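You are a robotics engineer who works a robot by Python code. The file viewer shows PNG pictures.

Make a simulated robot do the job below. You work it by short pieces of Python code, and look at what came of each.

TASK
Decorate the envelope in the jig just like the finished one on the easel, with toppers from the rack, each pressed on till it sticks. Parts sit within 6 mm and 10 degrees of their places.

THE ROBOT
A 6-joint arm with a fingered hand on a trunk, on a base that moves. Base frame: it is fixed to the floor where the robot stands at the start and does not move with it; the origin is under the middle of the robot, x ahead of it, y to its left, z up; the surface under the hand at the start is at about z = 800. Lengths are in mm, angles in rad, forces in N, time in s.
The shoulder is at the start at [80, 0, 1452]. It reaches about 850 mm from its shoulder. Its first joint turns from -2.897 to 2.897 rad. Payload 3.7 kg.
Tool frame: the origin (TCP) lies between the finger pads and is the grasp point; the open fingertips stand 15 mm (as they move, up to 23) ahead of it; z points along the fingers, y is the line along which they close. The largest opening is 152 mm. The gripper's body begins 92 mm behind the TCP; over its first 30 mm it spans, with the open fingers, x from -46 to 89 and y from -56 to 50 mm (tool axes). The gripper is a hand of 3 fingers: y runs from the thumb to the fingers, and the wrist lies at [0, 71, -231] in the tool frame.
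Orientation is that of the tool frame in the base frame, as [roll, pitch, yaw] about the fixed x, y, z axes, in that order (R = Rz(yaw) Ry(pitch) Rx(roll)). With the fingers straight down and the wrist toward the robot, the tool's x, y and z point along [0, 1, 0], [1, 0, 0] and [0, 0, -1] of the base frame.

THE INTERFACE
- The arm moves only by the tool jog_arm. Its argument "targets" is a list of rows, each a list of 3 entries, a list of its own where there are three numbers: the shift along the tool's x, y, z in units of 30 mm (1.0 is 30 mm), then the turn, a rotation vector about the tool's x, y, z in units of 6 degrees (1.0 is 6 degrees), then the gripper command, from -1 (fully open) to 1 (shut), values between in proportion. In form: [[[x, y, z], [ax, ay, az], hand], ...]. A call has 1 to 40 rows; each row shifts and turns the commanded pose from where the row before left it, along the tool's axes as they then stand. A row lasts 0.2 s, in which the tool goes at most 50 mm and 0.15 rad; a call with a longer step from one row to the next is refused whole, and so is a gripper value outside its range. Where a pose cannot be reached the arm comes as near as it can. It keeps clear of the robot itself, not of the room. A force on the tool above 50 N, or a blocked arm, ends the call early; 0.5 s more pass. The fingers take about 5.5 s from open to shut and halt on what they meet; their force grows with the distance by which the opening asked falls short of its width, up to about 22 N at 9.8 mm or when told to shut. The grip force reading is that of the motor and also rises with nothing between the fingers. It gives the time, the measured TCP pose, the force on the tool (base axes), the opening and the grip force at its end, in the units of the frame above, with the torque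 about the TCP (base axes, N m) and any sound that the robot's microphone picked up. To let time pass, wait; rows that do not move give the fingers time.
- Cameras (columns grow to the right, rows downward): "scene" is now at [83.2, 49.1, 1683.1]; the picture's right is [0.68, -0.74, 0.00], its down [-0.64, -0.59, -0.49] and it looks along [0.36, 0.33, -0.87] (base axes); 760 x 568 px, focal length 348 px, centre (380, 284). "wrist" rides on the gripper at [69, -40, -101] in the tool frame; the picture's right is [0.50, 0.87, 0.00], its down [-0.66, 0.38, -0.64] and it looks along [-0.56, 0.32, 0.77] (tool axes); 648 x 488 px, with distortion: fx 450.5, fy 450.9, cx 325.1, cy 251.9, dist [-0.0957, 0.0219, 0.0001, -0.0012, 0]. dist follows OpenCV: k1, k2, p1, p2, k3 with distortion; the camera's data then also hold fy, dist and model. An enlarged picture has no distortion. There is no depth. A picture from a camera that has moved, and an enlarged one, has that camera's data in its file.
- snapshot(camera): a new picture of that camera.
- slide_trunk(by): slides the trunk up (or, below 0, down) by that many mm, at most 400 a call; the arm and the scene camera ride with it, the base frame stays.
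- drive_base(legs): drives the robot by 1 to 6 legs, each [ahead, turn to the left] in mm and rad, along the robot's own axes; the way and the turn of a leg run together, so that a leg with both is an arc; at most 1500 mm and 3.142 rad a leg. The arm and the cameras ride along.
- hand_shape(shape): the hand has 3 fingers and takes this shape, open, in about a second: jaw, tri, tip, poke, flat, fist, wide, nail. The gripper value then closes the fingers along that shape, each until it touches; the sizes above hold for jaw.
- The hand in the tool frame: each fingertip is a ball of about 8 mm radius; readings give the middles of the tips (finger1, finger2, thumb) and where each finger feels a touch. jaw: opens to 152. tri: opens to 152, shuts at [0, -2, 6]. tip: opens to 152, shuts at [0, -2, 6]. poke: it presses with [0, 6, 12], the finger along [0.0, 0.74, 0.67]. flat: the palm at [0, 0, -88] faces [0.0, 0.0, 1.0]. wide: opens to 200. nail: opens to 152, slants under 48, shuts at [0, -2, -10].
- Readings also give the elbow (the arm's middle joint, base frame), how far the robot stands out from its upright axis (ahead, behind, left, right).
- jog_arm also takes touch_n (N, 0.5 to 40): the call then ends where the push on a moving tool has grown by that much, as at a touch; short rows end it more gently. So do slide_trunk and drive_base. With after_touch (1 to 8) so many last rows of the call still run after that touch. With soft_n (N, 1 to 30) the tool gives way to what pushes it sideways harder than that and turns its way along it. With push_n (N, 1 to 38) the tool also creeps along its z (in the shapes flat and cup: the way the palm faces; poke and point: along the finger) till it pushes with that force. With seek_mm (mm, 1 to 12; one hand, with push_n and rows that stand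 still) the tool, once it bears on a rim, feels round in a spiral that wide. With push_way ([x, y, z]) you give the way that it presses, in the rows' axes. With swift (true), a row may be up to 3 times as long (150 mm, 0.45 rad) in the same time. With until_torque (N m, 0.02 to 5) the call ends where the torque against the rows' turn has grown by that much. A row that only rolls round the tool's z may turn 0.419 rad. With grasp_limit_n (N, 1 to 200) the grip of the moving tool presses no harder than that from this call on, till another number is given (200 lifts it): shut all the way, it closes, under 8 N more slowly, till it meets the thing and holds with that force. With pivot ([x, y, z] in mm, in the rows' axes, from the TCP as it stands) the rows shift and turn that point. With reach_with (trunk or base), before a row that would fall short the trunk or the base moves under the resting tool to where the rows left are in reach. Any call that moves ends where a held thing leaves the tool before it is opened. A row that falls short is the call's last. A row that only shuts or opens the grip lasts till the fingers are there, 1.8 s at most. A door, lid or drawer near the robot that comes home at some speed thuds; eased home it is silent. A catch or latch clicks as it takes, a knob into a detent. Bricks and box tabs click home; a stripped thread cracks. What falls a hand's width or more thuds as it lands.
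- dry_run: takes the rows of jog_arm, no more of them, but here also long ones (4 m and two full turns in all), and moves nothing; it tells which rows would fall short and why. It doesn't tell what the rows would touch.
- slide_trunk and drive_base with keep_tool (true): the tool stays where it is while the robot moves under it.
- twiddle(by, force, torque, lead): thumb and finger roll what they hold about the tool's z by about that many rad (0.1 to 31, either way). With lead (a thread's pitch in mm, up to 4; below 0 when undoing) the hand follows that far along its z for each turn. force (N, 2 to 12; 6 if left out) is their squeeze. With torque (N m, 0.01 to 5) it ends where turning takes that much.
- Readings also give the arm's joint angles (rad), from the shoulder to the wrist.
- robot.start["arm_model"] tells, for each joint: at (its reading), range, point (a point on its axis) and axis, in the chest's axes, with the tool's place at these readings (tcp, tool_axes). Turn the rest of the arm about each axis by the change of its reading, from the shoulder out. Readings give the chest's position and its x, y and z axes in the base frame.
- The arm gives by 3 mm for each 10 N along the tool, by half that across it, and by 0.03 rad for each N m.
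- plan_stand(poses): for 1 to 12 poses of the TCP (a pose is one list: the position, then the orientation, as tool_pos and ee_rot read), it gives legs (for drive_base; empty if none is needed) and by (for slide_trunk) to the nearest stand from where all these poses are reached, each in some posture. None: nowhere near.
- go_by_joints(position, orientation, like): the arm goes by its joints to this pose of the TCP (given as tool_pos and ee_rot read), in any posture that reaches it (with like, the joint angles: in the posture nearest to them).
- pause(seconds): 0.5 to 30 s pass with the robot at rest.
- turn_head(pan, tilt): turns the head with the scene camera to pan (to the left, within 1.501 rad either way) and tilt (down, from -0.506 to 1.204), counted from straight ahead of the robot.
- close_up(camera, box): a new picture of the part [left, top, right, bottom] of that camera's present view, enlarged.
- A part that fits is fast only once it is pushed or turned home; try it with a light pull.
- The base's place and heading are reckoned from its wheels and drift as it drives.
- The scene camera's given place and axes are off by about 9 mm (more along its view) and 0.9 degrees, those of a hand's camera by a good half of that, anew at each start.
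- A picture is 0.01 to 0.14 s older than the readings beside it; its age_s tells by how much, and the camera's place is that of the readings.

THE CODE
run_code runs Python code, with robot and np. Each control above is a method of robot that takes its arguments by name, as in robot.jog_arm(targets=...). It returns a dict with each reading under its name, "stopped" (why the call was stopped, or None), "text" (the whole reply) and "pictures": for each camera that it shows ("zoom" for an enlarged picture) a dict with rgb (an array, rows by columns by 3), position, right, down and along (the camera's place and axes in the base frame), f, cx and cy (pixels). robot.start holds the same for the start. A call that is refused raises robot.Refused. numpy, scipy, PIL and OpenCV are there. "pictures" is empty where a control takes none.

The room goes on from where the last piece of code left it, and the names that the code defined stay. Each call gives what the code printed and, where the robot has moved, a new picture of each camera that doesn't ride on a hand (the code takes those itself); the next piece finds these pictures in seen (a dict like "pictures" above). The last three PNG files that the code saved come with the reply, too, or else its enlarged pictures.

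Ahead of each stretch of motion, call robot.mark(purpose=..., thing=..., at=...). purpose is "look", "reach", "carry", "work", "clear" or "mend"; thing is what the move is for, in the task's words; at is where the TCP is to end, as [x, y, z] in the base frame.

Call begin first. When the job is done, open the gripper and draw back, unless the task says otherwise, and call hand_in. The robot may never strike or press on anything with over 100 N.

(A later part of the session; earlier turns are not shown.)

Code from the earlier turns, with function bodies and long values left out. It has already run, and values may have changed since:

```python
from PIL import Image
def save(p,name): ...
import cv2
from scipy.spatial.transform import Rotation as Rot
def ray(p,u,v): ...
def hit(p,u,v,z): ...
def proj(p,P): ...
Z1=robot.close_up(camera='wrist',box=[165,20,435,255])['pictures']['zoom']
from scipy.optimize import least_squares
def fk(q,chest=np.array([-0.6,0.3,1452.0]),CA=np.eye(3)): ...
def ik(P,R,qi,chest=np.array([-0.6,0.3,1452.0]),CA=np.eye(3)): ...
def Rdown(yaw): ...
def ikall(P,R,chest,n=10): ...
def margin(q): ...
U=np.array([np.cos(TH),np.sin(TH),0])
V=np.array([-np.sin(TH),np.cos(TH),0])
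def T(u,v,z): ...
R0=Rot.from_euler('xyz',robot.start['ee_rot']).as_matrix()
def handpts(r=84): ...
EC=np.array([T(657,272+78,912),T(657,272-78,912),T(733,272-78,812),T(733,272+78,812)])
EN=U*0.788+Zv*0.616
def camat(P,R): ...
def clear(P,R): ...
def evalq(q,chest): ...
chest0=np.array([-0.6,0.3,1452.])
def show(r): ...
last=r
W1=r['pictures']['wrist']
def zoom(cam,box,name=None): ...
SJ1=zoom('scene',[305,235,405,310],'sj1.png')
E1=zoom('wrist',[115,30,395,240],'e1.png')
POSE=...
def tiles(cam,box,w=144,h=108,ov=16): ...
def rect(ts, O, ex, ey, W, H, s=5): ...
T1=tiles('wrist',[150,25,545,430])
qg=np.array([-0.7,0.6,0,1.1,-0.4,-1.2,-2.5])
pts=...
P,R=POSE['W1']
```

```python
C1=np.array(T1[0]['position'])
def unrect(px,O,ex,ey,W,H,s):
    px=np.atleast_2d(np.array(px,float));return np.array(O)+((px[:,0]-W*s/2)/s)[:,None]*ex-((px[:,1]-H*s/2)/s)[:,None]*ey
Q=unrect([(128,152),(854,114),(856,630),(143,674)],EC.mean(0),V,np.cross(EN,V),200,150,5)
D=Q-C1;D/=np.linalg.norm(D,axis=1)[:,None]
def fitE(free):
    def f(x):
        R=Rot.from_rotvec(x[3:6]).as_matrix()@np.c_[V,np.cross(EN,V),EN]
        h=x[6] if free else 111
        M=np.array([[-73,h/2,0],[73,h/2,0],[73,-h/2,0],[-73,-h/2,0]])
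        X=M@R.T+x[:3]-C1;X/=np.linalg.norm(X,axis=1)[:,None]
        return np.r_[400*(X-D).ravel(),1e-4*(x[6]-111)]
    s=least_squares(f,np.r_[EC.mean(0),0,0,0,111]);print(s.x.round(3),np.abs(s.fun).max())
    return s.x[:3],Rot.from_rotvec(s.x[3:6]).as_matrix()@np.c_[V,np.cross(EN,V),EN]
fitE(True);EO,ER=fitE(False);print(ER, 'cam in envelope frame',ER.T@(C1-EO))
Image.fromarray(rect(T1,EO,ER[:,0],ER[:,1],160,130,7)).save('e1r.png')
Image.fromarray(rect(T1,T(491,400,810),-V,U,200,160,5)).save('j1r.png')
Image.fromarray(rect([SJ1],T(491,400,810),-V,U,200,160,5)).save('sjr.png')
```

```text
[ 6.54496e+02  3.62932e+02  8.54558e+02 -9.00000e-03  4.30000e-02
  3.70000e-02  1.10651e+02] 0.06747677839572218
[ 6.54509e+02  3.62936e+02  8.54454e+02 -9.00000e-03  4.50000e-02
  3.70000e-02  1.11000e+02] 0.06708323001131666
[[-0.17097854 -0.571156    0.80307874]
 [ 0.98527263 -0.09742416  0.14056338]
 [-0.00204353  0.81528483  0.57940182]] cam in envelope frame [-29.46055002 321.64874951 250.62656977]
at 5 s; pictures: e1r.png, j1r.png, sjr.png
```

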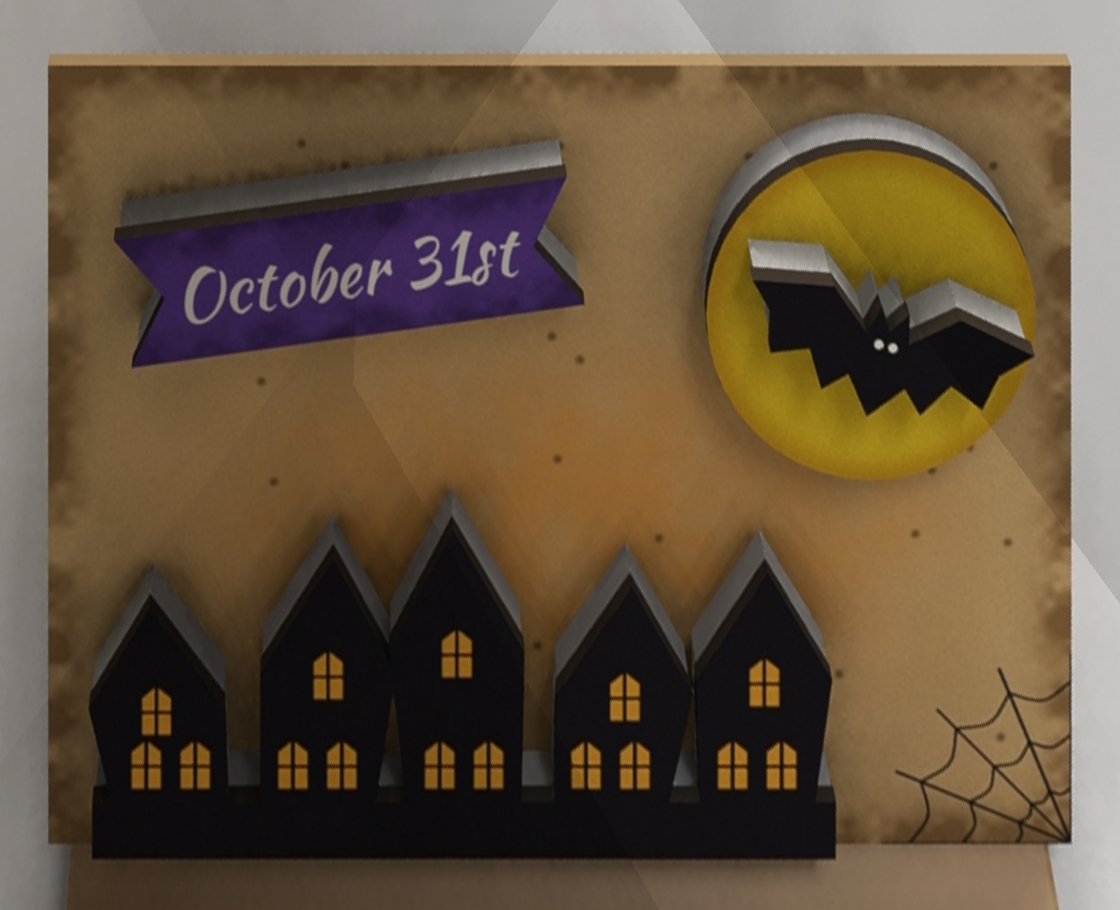

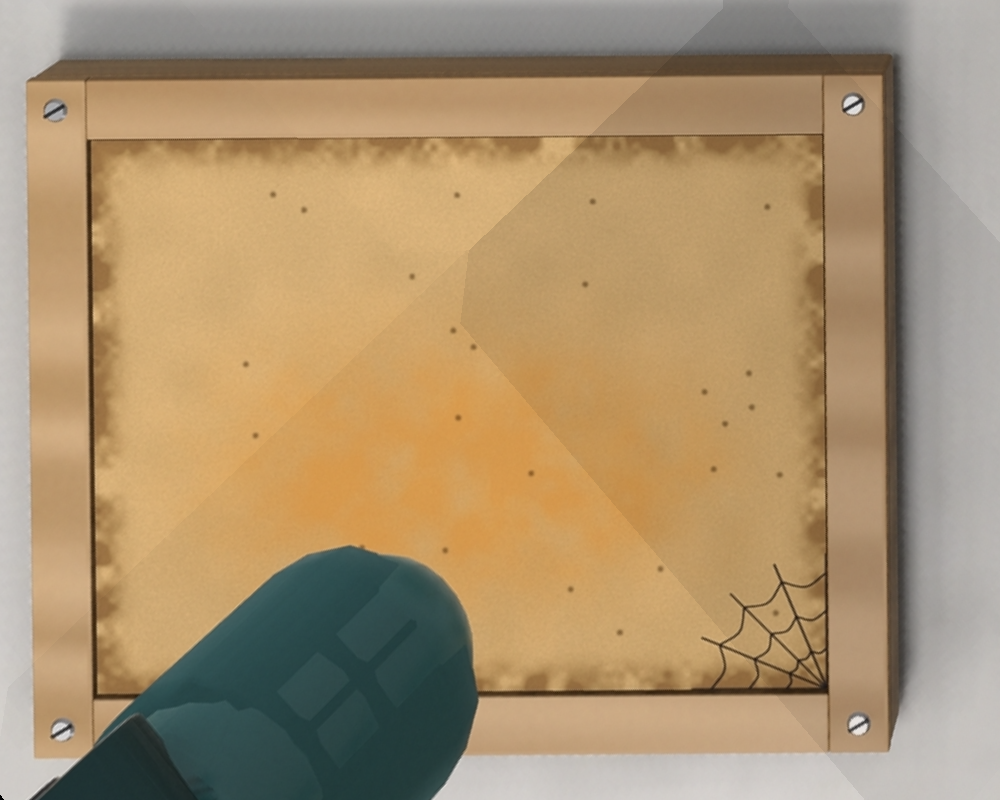

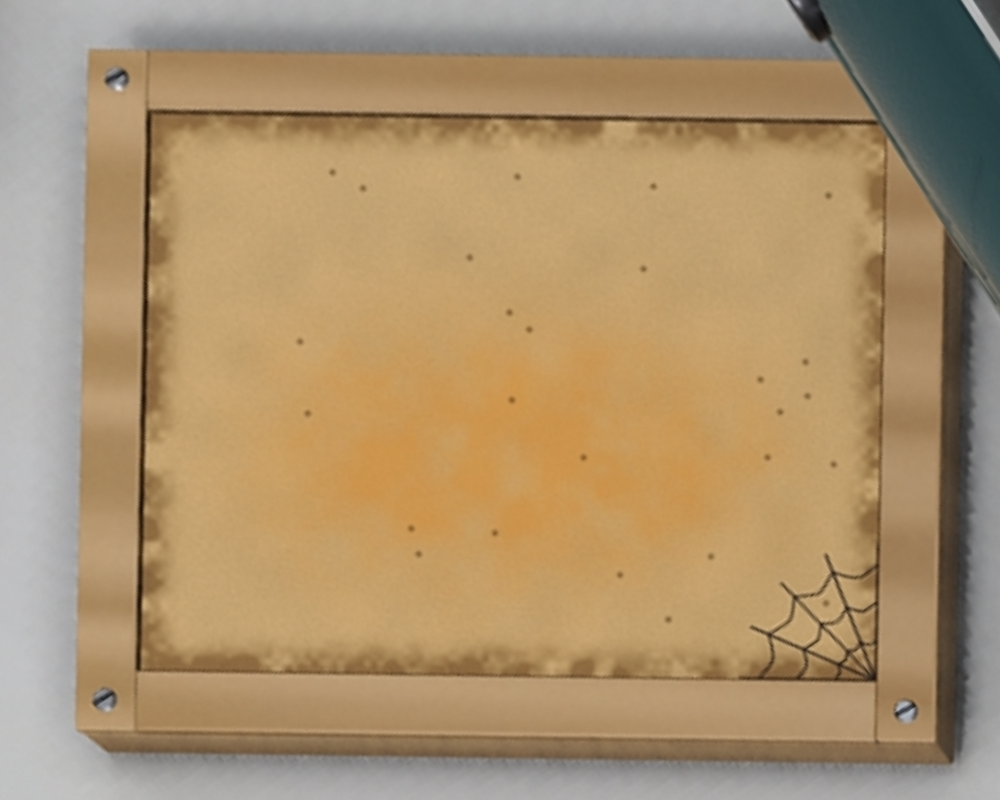

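```python
CE=ER.T@(C1-EO)
def ez(px,h):
    px=np.atleast_2d(np.array(px,float));a=np.c_[(px[:,0]-560)/7,-(px[:,1]-455)/7]
    return CE[:2]+(a-CE[:2])*(CE[2]-h)/CE[2]
TG={'banner':ez([(115,241),(566,178),(584,304),(132,368)],4.6),
    'houses':ez([(93,859),(836,859),(151,609),(333,558),(452,530),(628,587),(765,573)],4.6),
    'moon':ez([(871.5,316.5)],4.6),
    'bat':ez([(752,281),(1034,356),(867,416),(886,346)],9.2)}
for k,v in TG.items(): print(k,v.round(1).tolist())
ang=lambda d:np.degrees(np.arctan2(d[1],d[0]))
print(TG['banner'].mean(0),ang(TG['banner'][1]-TG['banner'][0]),ang(TG['bat'][1]-TG['bat'][0]))
# features from view 1
FE={}
def addf(n,P,z,sz):
    d=P-C1;FE[n]=dict(P=C1+d*(z-C1[2])/d[2],sz=sz);FE[n]['P1']=FE[n]['P'].copy()
for n,(px,sz) in dict(h1=((215,185),14),h2=((305,185),14),h3=((381,133),12),h4=((472,178),14),h5=((552,175),15),ban1=((490,436),14),ban2=((610,436),14),bat=((169,685),7),ghost=((630,663),14),pump=((410,698),18),moon=((187,444),50)).items():
    addf(n,unrect(px,T(510,200,820),-V,U,200,220,4)[0],826,sz)
for i,px in enumerate([(273,194),(457,195),(593,201),(767,207),(412,276),(585,284),(246,364),(255,435),(458,418),(531,473),(704,392),(780,475),(570,589),(660,569),(620,632),(473,347)]):
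    addf('d%d'%i,unrect(px,T(491,400,810),-V,U,200,160,5)[0],811,5)
addf('web',unrect((775,630),T(491,400,810),-V,U,200,160,5)[0],811,16)
def match(ts,n,guess=None,sr=6,s=6):
    F=FE[n];tp=rect(T1,F['P1'],-V,U,F['sz'],F['sz'],s)
    g=F['P'] if guess is None else guess
    im=rect(ts,g,-V,U,F['sz']+2*sr,F['sz']+2*sr,s)
    if (im.sum(2)==0).mean()>0.15: return None,0
    if n=='moon':
        f=lambda a:cv2.GaussianBlur((((a[...,1].astype(float)-a[...,2])/(a[...,1].astype(float)+20))>0.55).astype(np.float32),(0,0),1.5)
    else: f=lambda a:cv2.GaussianBlur(a.astype(np.float32).mean(2),(0,0),1.0)
    c=cv2.matchTemplate(f(im),f(tp),cv2.TM_CCOEFF_NORMED);j,i=np.unravel_index(c.argmax(),c.shape)
    if not(0<i<c.shape[1]-1 and 0<j<c.shape[0]-1): return None,0
    di=0.5*(c[j,i-1]-c[j,i+1])/(c[j,i-1]-2*c[j,i]+c[j,i+1]);dj=0.5*(c[j-1,i]-c[j+1,i])/(c[j-1,i]-2*c[j,i]+c[j+1,i])
    return g+(-V)*((i+di)/s-sr)-U*((j+dj)/s-sr),c.max()
def camR(p):
    M=np.c_[p['right'],p['down'],p['along']];u,_,vt=np.linalg.svd(M);return u@vt
VIEWS={}
def obs(p,X):
    d=camR(p).T@(X-np.array(p['position']));return d[:2]/d[2]
VIEWS['1']=dict(C=C1,R=camR(T1[0]),o={n:obs(T1[0],F['P1']) for n,F in FE.items()})
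o={}
for n in FE:
    X,c=match([Z1],n)
    if X is not None and c>0.6: o[n]=obs(Z1,X);print(n,(X-FE[n]['P']).round(1),round(c,2))
VIEWS['0']=dict(C=np.array(Z1['position']),R=camR(Z1),o=o)
print({n:F['P'].round(1).tolist() for n,F in FE.items() if n[0]!='d'})
```

```text
banner [[-62.9, 35.9], [0.3, 44.7], [2.8, 27.1], [-60.6, 18.1]]
houses [[-66.0, -50.8], [38.2, -50.8], [-57.9, -15.7], [-32.4, -8.5], [-15.7, -4.6], [9.0, -12.6], [28.2, -10.6]]
moon [[43.1, 25.3]]
bat [[25.3, 35.8], [64.1, 25.4], [41.2, 17.2], [43.8, 26.8]]
[-30.09527529  31.46139586] 7.952165722745571 -14.893472958841544
{'h1': [537.5, 321.1, 826.0], 'h2': [540.5, 299.1, 826.0], 'h3': [555.7, 282.3, 826.0], 'h4': [547.7, 258.6, 826.0], 'h5': [551.1, 239.1, 826.0], 'ban1': [485.3, 245.6, 826.0], 'ban2': [489.2, 216.3, 826.0], 'bat': [413.8, 315.9, 826.0], 'ghost': [434.4, 203.9, 826.0], 'pump': [418.6, 256.5, 826.0], 'moon': [473.3, 319.4, 826.0], 'web': [395.4, 401.4, 811.0]}
at 5 s; pictures: none, as the robot has not moved
```

```python
RK=['h1','h2','h3','h4','h5','ban1','ban2','bat','ghost','pump','moon']
for n in RK: addf(n,FE[n]['P'],820,FE[n]['sz'])
def addview(name,ts,names,sr=8,verbose=True,th=0.6):
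    o={};rep=[]
    for n in names:
        X,c=match(ts,n,sr=sr)
        if X is not None and c>th: o[n]=obs(ts[0],X);rep.append((n,(X-FE[n]['P'])[:2].round(1).tolist(),round(float(c),2)))
    VIEWS[name]=dict(C=np.array(ts[0]['position']),R=camR(ts[0]),o=o)
    if verbose: print(rep)
addview('0',[Z1],RK)
CAL=np.zeros(6)
def BA(verbose=True):
    global CAL,ZR,ZE,VD
    names=list(FE);vs=list(VIEWS)
    def unpack(x):
        return x[:6],x[6],x[7],x[8:8+2*len(names)].reshape(-1,2),x[8+2*len(names):].reshape(-1,6)
    def f(x):
        cal,zr,ze,xy,dv=unpack(x);res=[cal[:3]/4,cal[3:]/0.008,(dv[:,:3]/0.6).ravel(),(dv[:,3:]/0.002).ravel()]
        for k,v in enumerate(vs):
            W=VIEWS[v];C=W['C']+W['R']@(cal[:3]+dv[k,:3]);R=W['R']@Rot.from_rotvec(cal[3:]+dv[k,3:]).as_matrix()
            for n,ob in W['o'].items():
                X=np.r_[xy[names.index(n)],zr if n in RK else ze];d=R.T@(X-C);res.append((d[:2]/d[2]-ob)*d[2]/0.2)
        return np.concatenate(res)
    x0=np.r_[CAL,820,811,np.array([FE[n]['P'][:2] for n in names]).ravel(),np.zeros(6*len(vs))]
    s=least_squares(f,x0,loss='soft_l1',f_scale=2,x_scale='jac');CAL,ZR,ZE,xy,dv=unpack(s.x);VD=dict(zip(vs,dv))
    sd=np.sqrt(np.diag(np.linalg.pinv(s.jac.T@s.jac)))
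    for i,n in enumerate(names): FE[n]['B']=np.r_[xy[i],ZR if n in RK else ZE]
    if verbose: print('cal',CAL.round(4),'sd',sd[:10].round(4),'ZR,ZE',round(ZR,1),round(ZE,1),'maxres',np.abs(s.fun).max().round(1),'\n',dv.round(3))
BA();print({n:FE[n]['B'].round(1).tolist() for n in RK+['web']})
```

```text
[('h1', [-2.6, -1.6], 0.98), ('h2', [-2.6, -1.6], 0.98), ('h3', [-2.7, -1.5], 0.98), ('h4', [-2.7, -1.5], 0.97), ('h5', [-2.8, -1.4], 0.98), ('ban1', [-2.8, -1.7], 0.97), ('ban2', [-2.8, -1.6], 0.97), ('bat', [-3.0, -1.8], 0.97), ('ghost', [-3.1, -1.9], 0.99), ('pump', [-3.1, -1.9], 0.94), ('moon', [-2.8, -1.6], 1.0)]
cal [ 0.6471 -0.3702 -0.1769 -0.0038  0.0025  0.0014] sd [2.16970e+00 3.73200e+00 3.94260e+00 3.40000e-03 4.20000e-03 6.50000e-03
 1.15943e+01 6.85580e+00 7.58200e-01 1.85820e+00] ZR,ZE 823.4 746.6 maxres 0.5 
 [[ 0.006 -0.031  0.05   0.     0.    -0.   ]
 [ 0.008  0.023 -0.054 -0.    -0.     0.001]]
{'h1': [534.3, 320.2, 823.4], 'h2': [537.4, 298.1, 823.4], 'h3': [552.7, 281.1, 823.4], 'h4': [544.6, 257.2, 823.4], 'h5': [548.0, 237.6, 823.4], 'ban1': [481.5, 244.1, 823.4], 'ban2': [485.5, 214.6, 823.4], 'bat': [409.3, 314.9, 823.4], 'ghost': [430.1, 202.0, 823.4], 'pump': [414.1, 255.1, 823.4], 'moon': [469.4, 318.5, 823.4], 'web': [351.7, 410.0, 746.6]}
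at 5 s; pictures: none, as the robot has not moved
```

```python
def cur():
    return np.array(last['tool_pos'],float),Rot.from_euler('xyz',last['ee_rot']).as_matrix()
def gcmd(w): return float(np.clip(1-2*w/152,-1,1))
def torows(poses,g,start=None):
    P,R=cur() if start is None else start;rows=[]
    gs=g if np.ndim(g) else [g]*len(poses)
    for (P2,R2),gi in zip(poses,gs):
        rows.append([(R.T@(P2-P)/30).tolist(),(np.degrees(Rot.from_matrix(R.T@R2).as_rotvec())/6).tolist(),float(gi)]);P,R=P2,R2
    return rows
def line(P2,R2,n,ease=True,start=None):
    P,R=cur() if start is None else start;P2=np.array(P2,float);rv=Rot.from_matrix(R.T@R2).as_rotvec()
    s=np.arange(1,n+1)/n
    if ease: s=0.5*s+0.5*(1-np.cos(np.pi*s))/2
    return [(P+(P2-P)*a,R@Rot.from_rotvec(rv*a).as_matrix()) for a in s]
def jog(rows,**kw):
    global last
    last=robot.jog_arm(targets=rows,**kw)
    print('\n'.join(l for l in last['text'].split('\n') if not l.startswith(('elbow','trunk tr','robot x','stands','chest axes','head','shape'))));print('--')
    return last
YAW=np.radians(-81.9);RD=Rdown(YAW)
Pm=np.array([469.4,318.5,1085.])
rows=torows(line(Pm,RD,12),gcmd(60))
print(robot.dry_run(targets=rows)['text'])
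robot.mark(purpose='reach',thing='moon topper',at=[469,318,835])
jog(rows)
W2=robot.snapshot(camera='wrist')['pictures']['wrist'];save(W2,'w2.png')
```

```text
every row is in reach
fingertips at the last pose, as now bent (base frame): [[437.0, 241.0, 1078.0], [417.0, 386.0, 1079.0], [552.0, 330.0, 1079.0]]
t: 7.3
tool_pos: [468.0, 318.6, 1085.7]
ee_rot: [-3.135, 0.005, -1.433]
wrist_force: [0.2, 0.3, 0.3]
wrist_torque: [0.0, -0.02, -0.02]
grip_width: 60.1
finger_force: 0.0
fingertips: [[33.4, 19.3, 6.0], [-32.5, 19.0, 6.0], [0.3, -37.5, 6.3]]
joint angles: [-0.773, 0.571, 0.0, 1.656, -0.393, -1.621, -2.649]
joints allow a turn about the tool's z of: [0.873, -0.349]
chest position: [-0.8, 0.1, 1452.0]
--
at 7 s; pictures: scene, w2.png
```

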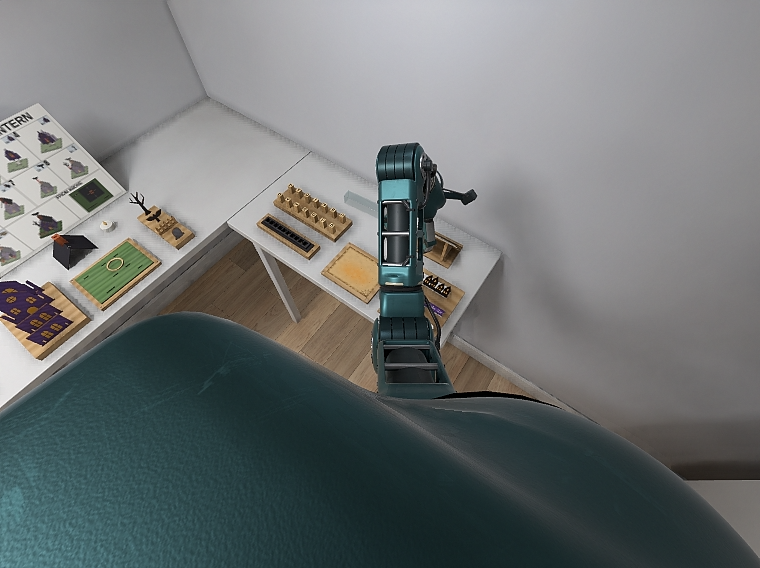

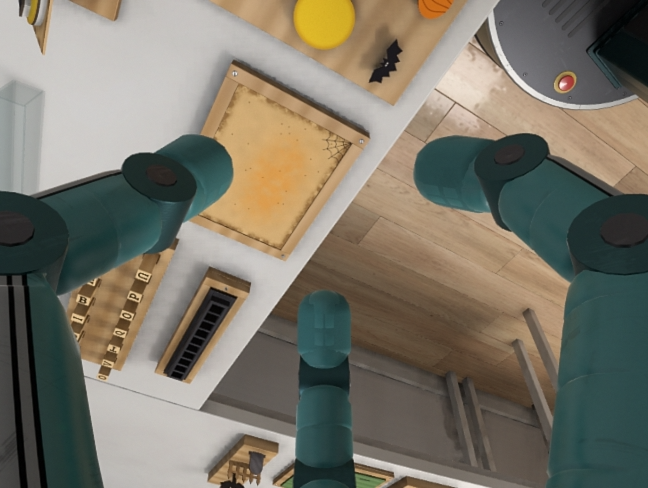

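```python
T2=tiles('wrist',[200,0,450,260])
addview('2',T2,list(FE),th=0.7);BA()
print({n:FE[n]['B'].round(1).tolist() for n in ['moon','bat','web']})
last=robot.slide_trunk(by=-205);print(last['text'])
W3=robot.snapshot(camera='wrist')['pictures']['wrist'];save(W3,'w3.png')
```

```text
[('bat', [0.6, 0.5], 0.99), ('d2', [0.7, -0.2], 0.99), ('d3', [0.6, -0.1], 0.99), ('d5', [0.7, -0.1], 0.99), ('d6', [0.9, -0.3], 0.99), ('d7', [0.9, -0.3], 0.98), ('d8', [0.8, -0.2], 0.98), ('d9', [0.7, -0.1], 1.0), ('d10', [0.6, -0.1], 0.99), ('d11', [0.5, -0.0], 0.99), ('d12', [0.6, -0.1], 1.0), ('d13', [0.5, 0.0], 0.9), ('d14', [0.6, -0.0], 0.98), ('d15', [3.5, 4.3], 0.88), ('web', [0.5, 0.0], 0.99)]
cal [ 0.5411  0.9298 -1.2192 -0.0038  0.0032  0.002 ] sd [1.1325e+00 2.8112e+00 2.2960e+00 3.0000e-03 3.6000e-03 5.2000e-03
 5.7699e+00 5.8624e+00 7.3960e-01 9.3840e-01] ZR,ZE 826.2 815.3 maxres 19.9 
 [[ 0.025 -0.028  0.29   0.001  0.     0.   ]
 [ 0.031 -0.006 -0.085 -0.    -0.     0.001]
 [-0.043  0.055 -0.228 -0.001  0.    -0.001]]
{'moon': [469.5, 318.9, 826.2], 'bat': [409.6, 315.4, 826.2], 'web': [393.9, 400.7, 815.3]}
t: 10.1
tool_pos: [468.5, 318.6, 879.7]
ee_rot: [-3.138, 0.002, -1.434]
wrist_force: [0.0, 0.1, 0.1]
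wrist_torque: [-0.01, 0.01, 0.02]
grip_width: 60.1
finger_force: 0.1
shape: jaw
fingertips: [[33.4, 19.3, 6.0], [-32.5, 19.0, 6.0], [0.3, -37.5, 6.3]]
joint angles: [-0.771, 0.574, 0.0, 1.655, -0.393, -1.627, -2.653]
elbow: [233.6, 148.0, 979.0]
trunk travel left (down, up): [-607.0, 233.0]
robot x, y, heading: [0.1, 0.4, 0.002]
stands out: [547.0, 268.0, 385.0, 304.0]
chest position: [0.7, -0.0, 1245.5]
chest axes: [[1.0, 0.0, -0.0002], [0.0, 1.0, -0.0002], [0.0002, 0.0002, 1.0]]
head pan, tilt: [0.744, 1.058]
at 10 s; pictures: scene, w3.png
```

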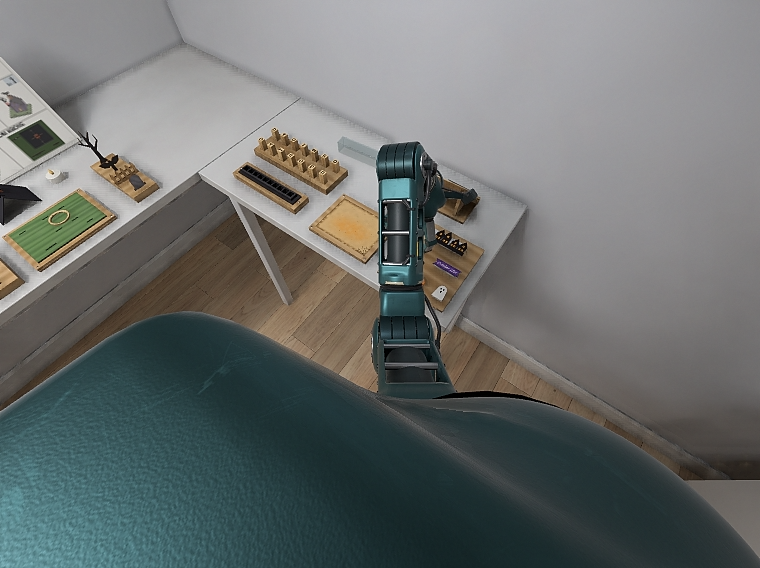

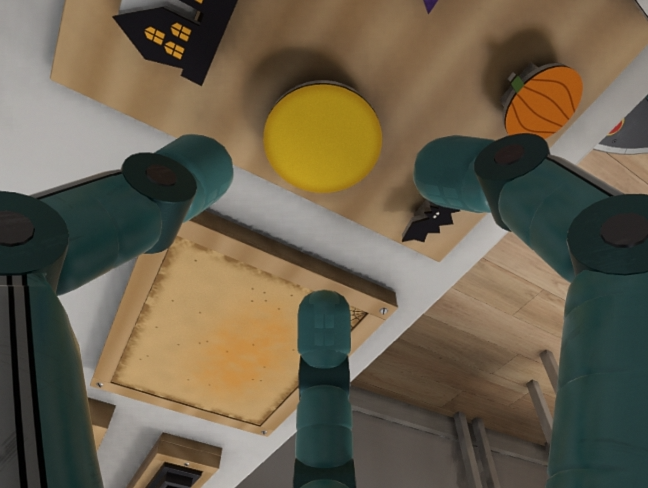

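```python
VIEWS['2']['o'].pop('d15')
def corr(p,dv=np.zeros(6)):
    R=camR(p);R2=R@Rot.from_rotvec(CAL[3:]+dv[3:]).as_matrix();q=dict(p)
    q.update(position=np.array(p['position'])+R@(CAL[:3]+dv[:3]),right=R2[:,0],down=R2[:,1],along=R2[:,2]);return q
def addview(name,ts,names,sr=3.5,th=0.85):
    cs=[corr(t) for t in ts];o={};rep=[]
    for n in names:
        X,c=match(cs,n,guess=FE[n]['B'],sr=sr)
        if X is not None and c>th: o[n]=obs(cs[0],X);rep.append((n,(X-FE[n]['B'])[:2].round(1).tolist(),round(float(c),2)))
    VIEWS[name]=dict(C=np.array(ts[0]['position']),R=camR(ts[0]),o=o);print(rep)
T3=tiles('wrist',[90,0,600,440],w=216,h=162)
addview('3',T3,list(FE),sr=5);BA()
print({n:FE[n]['B'].round(1).tolist() for n in ['moon','bat','web']})
P,R=cur();print(R.T@(W3['position']-P),(R.T@camR(W3)).T)
c=corr(W3,VD['3']);im=np.array(W3['rgb']).astype(np.uint8).copy();im=cv2.resize(im,None,fx=2,fy=2,interpolation=cv2.INTER_CUBIC)
for t in last['fingertips']:
    X=P+R@np.array(t);d=X-c['position'];d/=np.linalg.norm(d);a=np.cross(d,[0,0,1]);a/=np.linalg.norm(a);b=np.cross(d,a)
    ring=[X+8*(a*np.cos(k)+b*np.sin(k)) for k in np.linspace(0,6.283,40)]
    cv2.polylines(im,[(proj(c,ring)*2+0.5).round().astype(np.int32)],True,(255,0,0),1)
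Image.fromarray(im).save('ov.png')
```

```text
[('h1', [-1.5, -1.3], 0.98), ('bat', [-1.3, -1.1], 0.98), ('pump', [-1.5, -0.9], 0.96), ('moon', [-1.5, -1.3], 0.99), ('d0', [-1.0, -1.6], 0.99), ('d1', [-1.0, -1.5], 0.99), ('d2', [-1.1, -1.4], 0.98), ('d3', [-1.2, -1.2], 0.99), ('d4', [-1.0, -1.4], 0.99), ('d5', [-1.1, -1.3], 0.99), ('d6', [-1.0, -1.4], 0.99), ('d7', [-1.0, -1.4], 0.98), ('d8', [-1.1, -1.3], 0.99), ('d9', [-1.1, -1.2], 0.99), ('d10', [-1.1, -1.2], 0.98), ('d11', [-1.2, -1.2], 1.0), ('d15', [-0.8, -0.1], 0.89)]
cal [-4.3860e-01  1.0222e+00 -1.5850e+00 -3.5000e-03  5.3000e-03  6.0000e-04] sd [9.4360e-01 2.1643e+00 2.1350e+00 2.1000e-03 3.2000e-03 4.4000e-03
 3.2538e+00 3.2889e+00 6.3890e-01 6.9860e-01] ZR,ZE 825.7 815.1 maxres 17.8 
 [[ 0.153 -0.05   0.513  0.001  0.001  0.   ]
 [ 0.033 -0.009 -0.168 -0.    -0.001  0.001]
 [ 0.348  0.175 -0.471 -0.001  0.001  0.   ]
 [-0.589 -0.091  0.097  0.    -0.    -0.002]]
{'moon': [469.1, 318.6, 825.7], 'bat': [409.2, 315.0, 825.7], 'web': [393.4, 400.5, 815.1]}
[  69.20509466  -38.96589509 -103.19929212] [[ 4.99580474e-01  8.66267330e-01 -5.12741779e-04]
 [-6.63460739e-01  3.82240240e-01 -6.43204669e-01]
 [-5.56991201e-01  3.21672677e-01  7.65694124e-01]]
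at 10 s; pictures: ov.png
```

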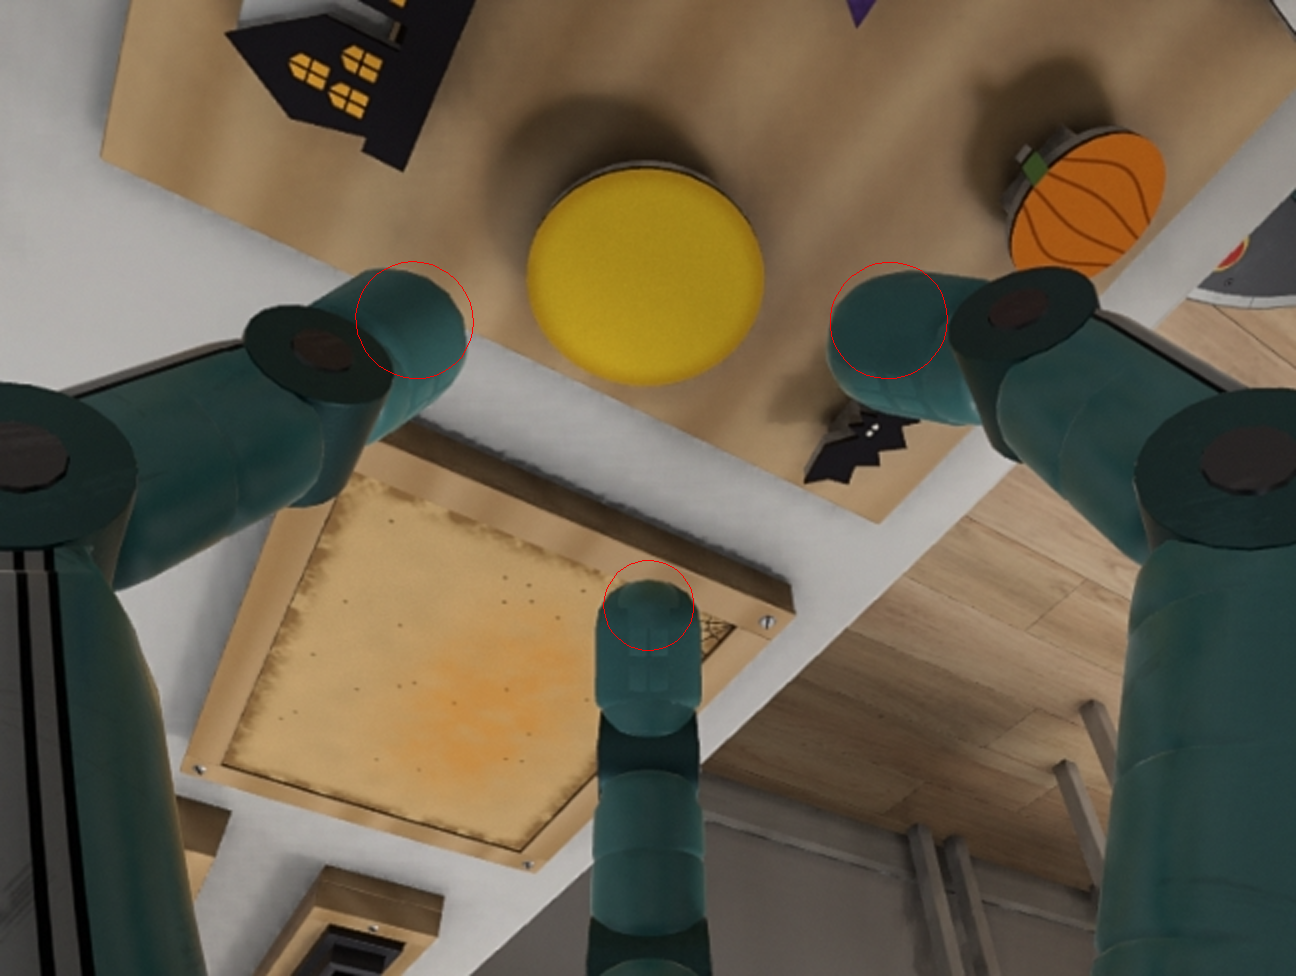

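```python
VIEWS['3']['o'].pop('d15',None);VIEWS['1']['o'].pop('d15',None);FE.pop('d15')
robot.mark(purpose='reach',thing='moon topper',at=[469,318.5,826.5])
jog(torows(line([468.9,318.4,826.5],RD,6),gcmd(56)))
W4=robot.snapshot(camera='wrist')['pictures']['wrist'];save(W4,'w4.png')
Z4=zoom('wrist',[160,110,490,357],'z4.png')
```

```text
t: 11.6
tool_pos: [468.3, 319.0, 826.4]
ee_rot: [3.138, 0.007, -1.434]
wrist_force: [0.0, 1.1, -0.6]
wrist_torque: [0.01, 0.0, 0.0]
grip_width: 53.5
finger_force: 0.1
fingertips: [[30.7, 17.4, 5.8], [-30.8, 17.8, 5.9], [0.1, -36.5, 7.1]]
joint angles: [-0.768, 0.506, 0.0, 1.557, -0.384, -1.475, -2.588]
joints allow a turn about the tool's z of: [1.222, -0.349]
chest position: [0.5, 0.5, 1246.6]
--
at 12 s; pictures: scene, w4.png, z4.png
```

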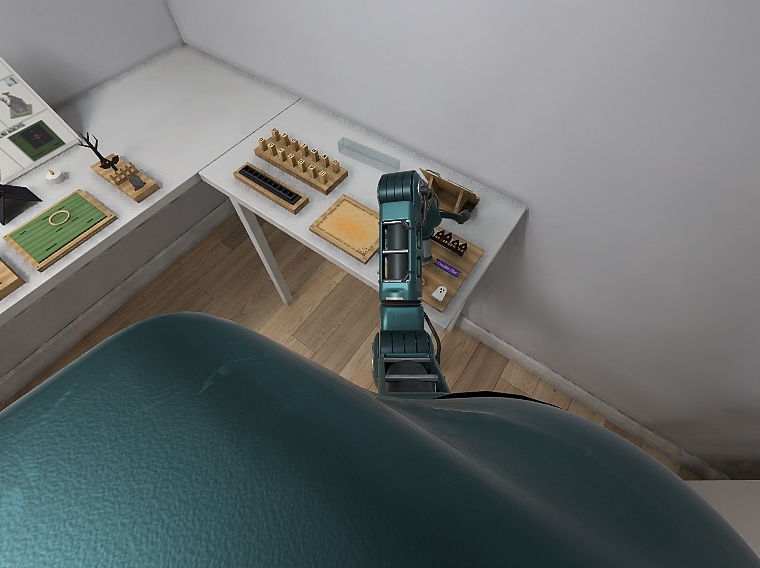

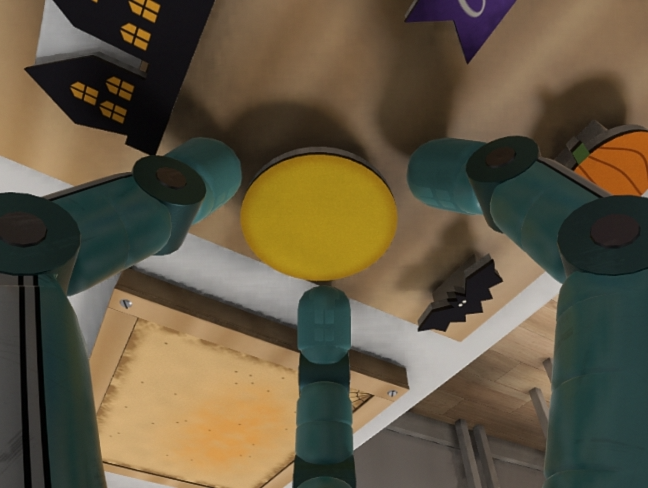

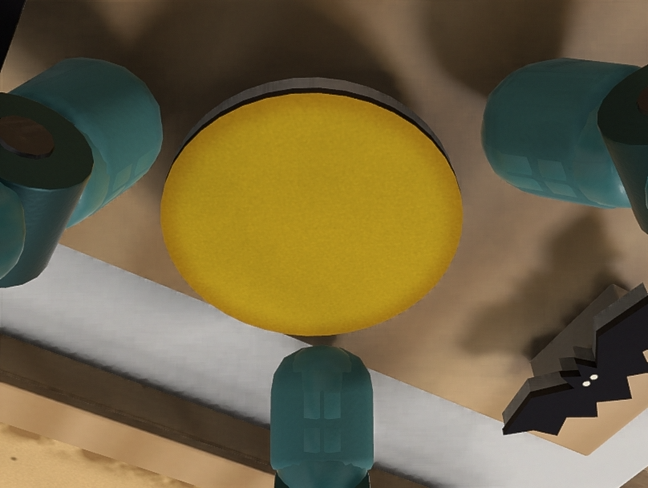

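```python
T4=tiles('wrist',[20,0,520,488],w=260,h=195)
addview('4',T4,list(FE),sr=5);BA()
print({n:FE[n]['B'].round(1).tolist() for n in RK+['web']})
jog([[[0,0,0],[0,0,0],1.0]],grasp_limit_n=5)
W5=robot.snapshot(camera='wrist')['pictures']['wrist'];save(W5,'w5.png')
Z5=zoom('wrist',[160,110,490,357],'z5.png')
```

```text
[('h1', [-1.4, 0.3], 0.95), ('bat', [-0.1, 0.8], 0.98), ('moon', [-0.6, 0.5], 0.98), ('d0', [-0.3, -1.2], 0.99), ('d1', [-0.4, -0.9], 1.0), ('d2', [-0.5, -0.6], 0.99), ('d3', [-0.6, -0.3], 0.99), ('d4', [-0.3, -0.8], 0.99), ('d5', [-0.3, -0.5], 0.98), ('d6', [-0.0, -0.9], 0.99), ('d7', [0.0, -0.7], 0.97), ('d8', [-0.1, -0.5], 0.99), ('d9', [-0.1, -0.3], 0.99), ('d10', [-0.3, -0.2], 0.99), ('d11', [-0.2, 0.1], 0.99), ('d12', [-0.0, -0.1], 0.99)]
cal [-3.5630e-01  4.6480e-01 -2.2986e+00 -4.2000e-03  4.8000e-03  6.0000e-04] sd [8.5520e-01 2.0605e+00 2.0948e+00 1.8000e-03 3.1000e-03 4.2000e-03
 3.0250e+00 3.0479e+00 6.1690e-01 6.6440e-01] ZR,ZE 824.9 814.2 maxres 1.5 
 [[ 0.133 -0.031  0.413  0.     0.     0.001]
 [ 0.027  0.001 -0.167 -0.    -0.001  0.001]
 [ 0.407  0.353 -0.35  -0.002  0.001  0.001]
 [-0.518  0.047  0.876 -0.    -0.    -0.001]
 [-0.078 -0.36  -0.767  0.001  0.    -0.002]]
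{'h1': [534.0, 320.4, 824.9], 'h2': [537.1, 298.2, 824.9], 'h3': [552.4, 281.2, 824.9], 'h4': [544.3, 257.3, 824.9], 'h5': [547.7, 237.7, 824.9], 'ban1': [481.1, 244.2, 824.9], 'ban2': [485.2, 214.6, 824.9], 'bat': [408.8, 315.1, 824.9], 'ghost': [429.6, 201.9, 824.9], 'pump': [413.6, 255.1, 824.9], 'moon': [469.0, 318.7, 824.9], 'web': [393.0, 400.9, 814.2]}
t: 12.9
tool_pos: [468.2, 319.0, 826.7]
ee_rot: [3.14, 0.007, -1.434]
wrist_force: [-1.1, 0.0, -0.7]
mean force: [0.56, -0.14, 0.09]
wrist_torque: [-0.02, 0.03, -0.01]
grip_width: 40.1
finger_force: 5.1
fingertips: [[25.0, 14.1, 6.8], [-23.8, 13.7, 6.4], [-0.3, -30.8, 7.6]]
touch: [[19.9, 10.8, 6.6], [-18.1, 9.6, 6.4], [0.1, -25.5, 6.9]]
joint angles: [-0.768, 0.506, 0.0, 1.559, -0.386, -1.475, -2.588]
joints allow a turn about the tool's z of: [1.222, -0.349]
chest position: [0.4, 0.4, 1246.6]
--
at 13 s; pictures: scene, w5.png, z5.png
```

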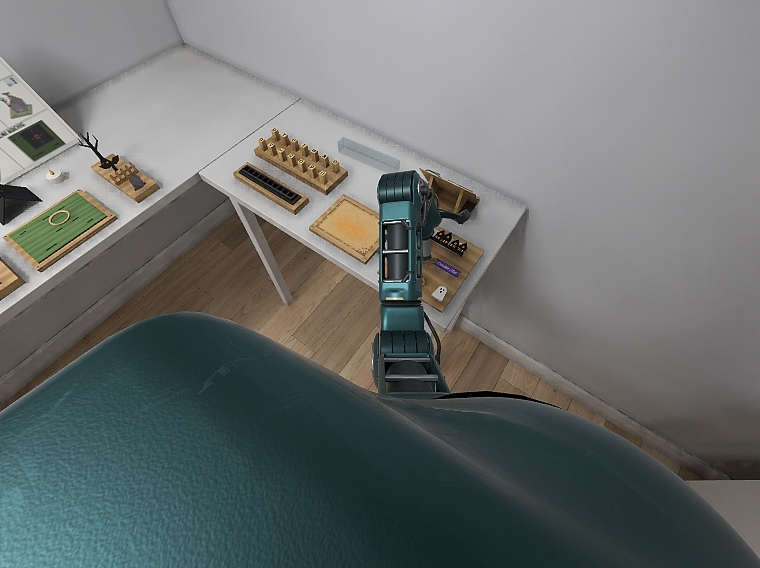

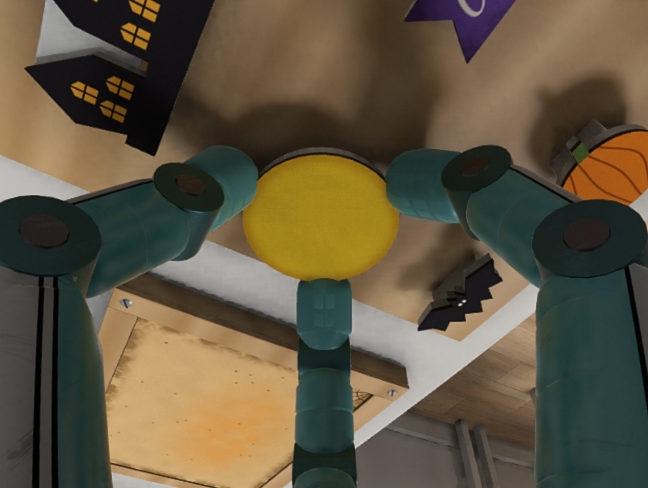

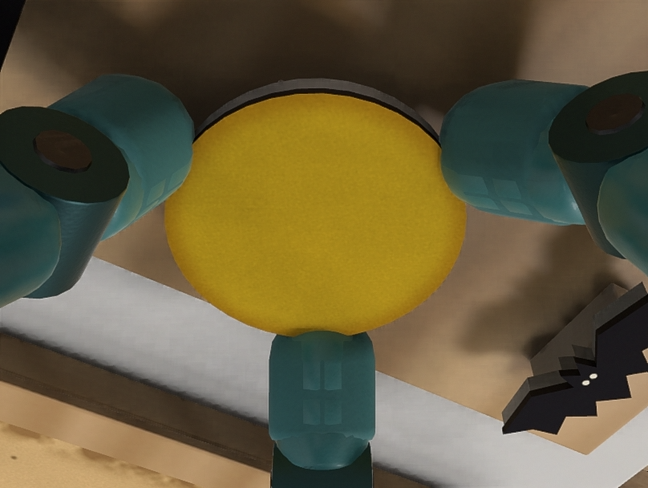

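```python
EDOT=dict(d0=(302,143),d6=(261,381),d7=(274,481),d8=(558,459),d9=(659,538),d11=(1008,542),d3=(994,166))
def rigid(A,B):
    A=np.array(A,float);B=np.array(B,float);a=A-A.mean(0);b=B-B.mean(0)
    th=np.arctan2((a[:,0]*b[:,1]-a[:,1]*b[:,0]).sum(),(a*b).sum());R=np.array([[np.cos(th),-np.sin(th)],[np.sin(th),np.cos(th)]])
    t=B.mean(0)-R@A.mean(0);return R,t,np.degrees(th),np.abs(A@R.T+t-B).max(),np.sqrt((b**2).sum()/(a**2).sum())
def envframe():
    global JR,JT,JA
    JR,JT,JA,e,sc=rigid([ez(v,0)[0] for v in EDOT.values()],[FE[n]['B'][:2] for n in EDOT]);print('envelope',JT.round(1),round(JA,2),round(e,2),round(sc,4))
envframe()
env=lambda p:JR@np.array(p,float)+JT
tm=env(TG['moon'][0]);print(tm)
def arc(P2,R2,ztop,n,up=12,down=8):
    # straight lift, rounded transfer, straight descent
    from scipy.interpolate import BSpline
    P,R=cur();P2=np.array(P2,float)
    cp=np.array([P,P+[0,0,up],np.r_[P[:2],ztop],np.r_[(P[:2]+P2[:2])/2,ztop+5],np.r_[P2[:2],ztop],P2+[0,0,down],P2])
    kn=np.r_[[0]*4,1/4,2/4,3/4,[1]*4];sp=BSpline(kn,cp,3);ss=np.linspace(0,1,400);X=sp(ss)
    L=np.r_[0,np.cumsum(np.linalg.norm(np.diff(X,axis=0),axis=1))];s=np.arange(1,n+1)/n;s=0.25*s+0.75*(1-np.cos(np.pi*s))/2
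    out=[];rv=Rot.from_matrix(R.T@R2).as_rotvec()
    for a in s:
        out.append((sp(np.interp(a*L[-1],L,ss)),R@Rot.from_rotvec(rv*a).as_matrix()))
    return out
tgt=np.r_[tm-[0.3,-0.3],836]
rows=torows(arc(tgt,RD,868,12),1.0);print(robot.dry_run(targets=rows)['text'])
robot.mark(purpose='carry',thing='moon topper',at=[round(tgt[0]),round(tgt[1]),825])
jog(rows)
W6=robot.snapshot(camera='wrist')['pictures']['wrist'];save(W6,'w6.png')
```

```text
envelope [427.3 468.9] -81.92 0.29 0.9965
[458.39956495 429.77996817]
every row is in reach
fingertips at the last pose, as now bent (base frame): [[448.0, 403.0, 829.0], [441.0, 452.0, 830.0], [489.0, 435.0, 829.0]]
t: 15.6
tool_pos: [458.7, 430.2, 835.5]
ee_rot: [3.136, -0.006, -1.426]
wrist_force: [0.1, 0.1, 0.2]
wrist_torque: [0.02, -0.01, 0.01]
grip_width: 40.2
finger_force: 5.6
fingertips: [[25.0, 14.1, 6.8], [-23.8, 13.7, 6.4], [-0.3, -30.8, 7.6]]
touch: [[19.3, 11.3, 6.9], [-17.8, 10.1, 6.0], [-0.4, -24.0, 6.6]]
joint angles: [-0.937, 0.764, 0.0, 1.098, -0.485, -1.361, -2.374]
joints allow a turn about the tool's z of: [0.873, -0.524]
chest position: [0.6, 0.6, 1246.6]
--
at 16 s; pictures: scene, w6.png
```

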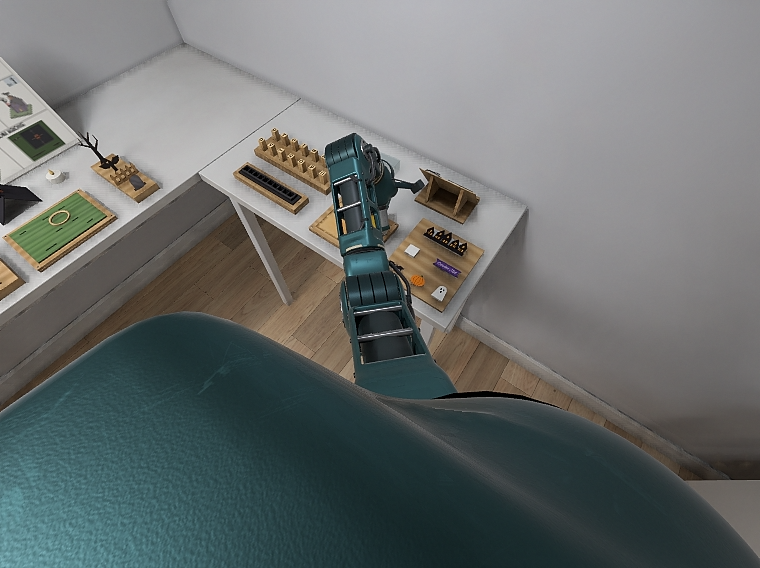

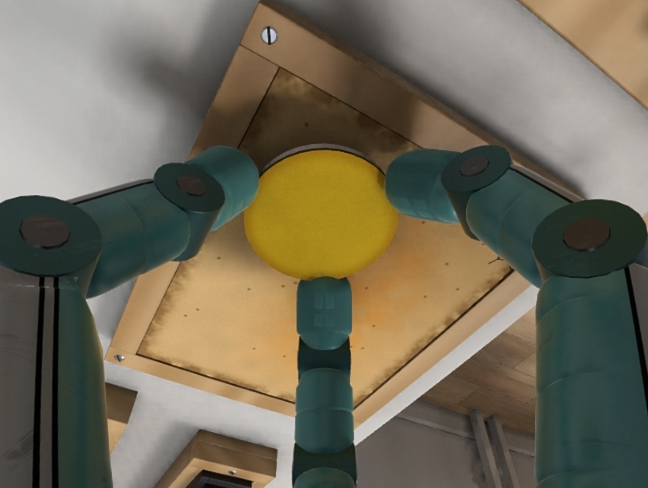

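```python
ED=[n for n in FE if n not in RK]
T6=tiles('wrist',[130,50,540,430],w=216,h=162)
addview('6',T6,ED,sr=3);BA(False);envframe();print(ZR,ZE,VD['6'].round(3))
def moonfit(p,z0):
    a=np.asarray(p['rgb']).astype(float);a=cv2.GaussianBlur(a,(0,0),1)
    m=(((a[...,1]-a[...,2])/(a[...,1]+20))>0.55).astype(np.uint8)
    cs,_=cv2.findContours(m,cv2.RETR_EXTERNAL,cv2.CHAIN_APPROX_NONE);c=max(cs,key=cv2.contourArea)[::4,0,:].astype(float)
    Dd=np.array([ray(p,u,v) for u,v in c]);o=np.array(p['position'])
    def f(x):
        X=o+Dd*((x[2]-o[2])/Dd[:,2])[:,None];return np.linalg.norm(X[:,:2]-x[:2],axis=1)-23
    s=least_squares(f,hit(p,*c.mean(0),z0),loss='cauchy',f_scale=0.15);return s.x
Z6=zoom('wrist',[160,110,490,357])
print('rack',moonfit(corr(Z4,VD['4']),825))
m=moonfit(corr(Z6,VD['6']),832);print(m,JR.T@(m[:2]-JT),TG['moon'])
P,R=cur();d=env(TG['moon'][0])-m[:2];print(d)
```

```text
[('d0', [-0.4, -0.7], 0.99), ('d4', [-0.4, -0.5], 0.98), ('d6', [-0.3, -0.6], 0.99), ('d7', [-0.2, -0.6], 0.98), ('d9', [-0.3, -0.5], 0.91), ('d12', [-0.3, -0.4], 0.98), ('d13', [-0.3, -0.4], 0.94), ('d14', [-0.3, -0.3], 0.99)]
envelope [427.  468.9] -81.83 0.3 0.9965
825.2437715023374 814.603336089568 [-0.196  0.076 -0.104 -0.    -0.    -0.   ]
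rack [468.43833464 319.40617492 823.95004239]
[459.69440038 428.1624133  833.12104012] [44.91707843 26.56796363] [[43.14252808 25.32610836]]
[-1.48129965  1.58018504]
at 16 s; pictures: 077_zoom.png, 078_zoom.png, 079_zoom.png
```

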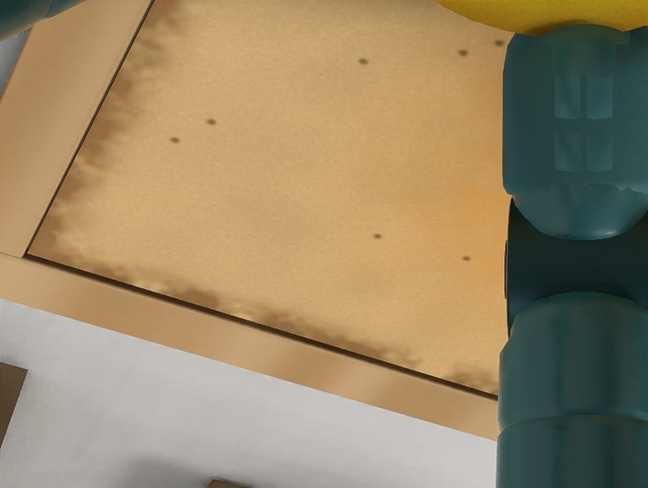

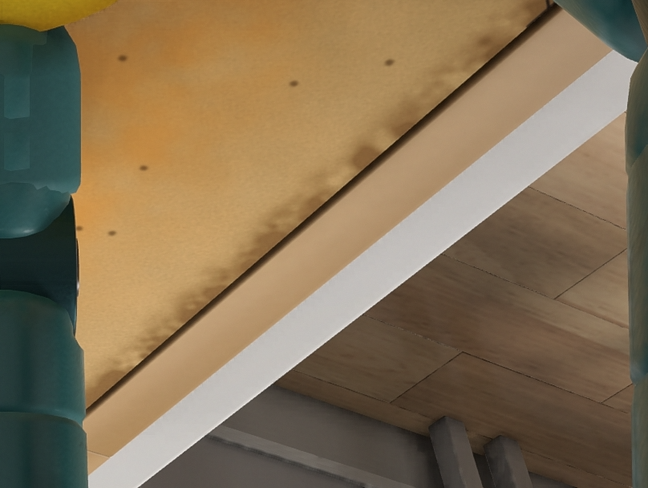

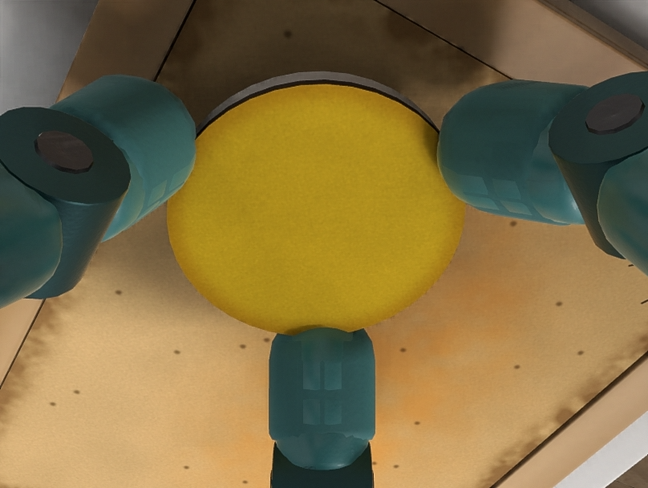

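```python
def moonfit5(p,z0):
    a=np.asarray(p['rgb']).astype(float);a=cv2.GaussianBlur(a,(0,0),1)
    m=(((a[...,1]-a[...,2])/(a[...,1]+20))>0.55).astype(np.uint8)
    cs,_=cv2.findContours(m,cv2.RETR_EXTERNAL,cv2.CHAIN_APPROX_NONE);c=max(cs,key=cv2.contourArea)[::4,0,:].astype(float)
    Dd=np.array([ray(p,u,v) for u,v in c]);o=np.array(p['position'])
    def f(x):
        n=np.r_[x[3:],1];X=o+Dd*(((x[:3]-o)@n)/(Dd@n))[:,None];return np.linalg.norm(X-x[:3],axis=1)-22.9
    s=least_squares(f,np.r_[moonfit(p,z0),0,0],loss='cauchy',f_scale=0.15,x_scale=[1,1,1,.02,.02]);return s.x
print(moonfit5(corr(Z4,VD['4']),825).round(3))
m=moonfit5(corr(Z6,VD['6']),832);d=env(TG['moon'][0])-m[:2];print(m.round(3),d)
P,R=cur();d=np.clip(d,-1.5,1.5)
poses=[(np.r_[P[:2]+d,z],RD) for z in [832,830,828.5,827,825.5,824,822.5,821,819.5]]
robot.mark(purpose='carry',thing='moon topper',at=[round(P[0]+d[0]),round(P[1]+d[1]),824])
jog(torows(poses,1.0),touch_n=2.5)
Z7=zoom('wrist',[160,110,490,357],'z7.png');m=moonfit5(corr(Z7),822);print(m.round(3),JR.T@(m[:2]-JT))
```

```text
[ 4.68615e+02  3.19188e+02  8.24309e+02  3.00000e-03 -1.00000e-03]
[ 4.58823e+02  4.29103e+02  8.31485e+02 -7.00000e-03 -7.50000e-02] [-0.61027225  0.63982347]
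t: 17.4
tool_pos: [458.6, 430.2, 829.2]
ee_rot: [-3.137, 0.0, -1.424]
wrist_force: [0.4, 0.3, 0.5]
wrist_torque: [-0.03, -0.03, -0.03]
grip_width: 41.6
finger_force: 4.8
fingertips: [[25.2, 14.2, 6.2], [-23.8, 13.7, 6.4], [-0.6, -30.9, 6.6]]
touch: [[19.5, 10.6, 8.6], [-19.8, 10.9, 6.3], [-0.2, -25.9, 8.1]]
joint angles: [-0.939, 0.754, 0.0, 1.089, -0.492, -1.335, -2.358]
joints allow a turn about the tool's z of: [0.873, -0.524]
chest position: [0.4, 0.5, 1246.6]
stopped in row 6: the force on the tool changed by as much as was asked; the commanded pose now lies on the row's line, as far along as the tool got
--
[ 4.59457e+02  4.30105e+02  8.24765e+02 -2.30000e-02 -7.40000e-02] [42.96035506 26.60902517]
at 17 s; pictures: scene, z7.png
```

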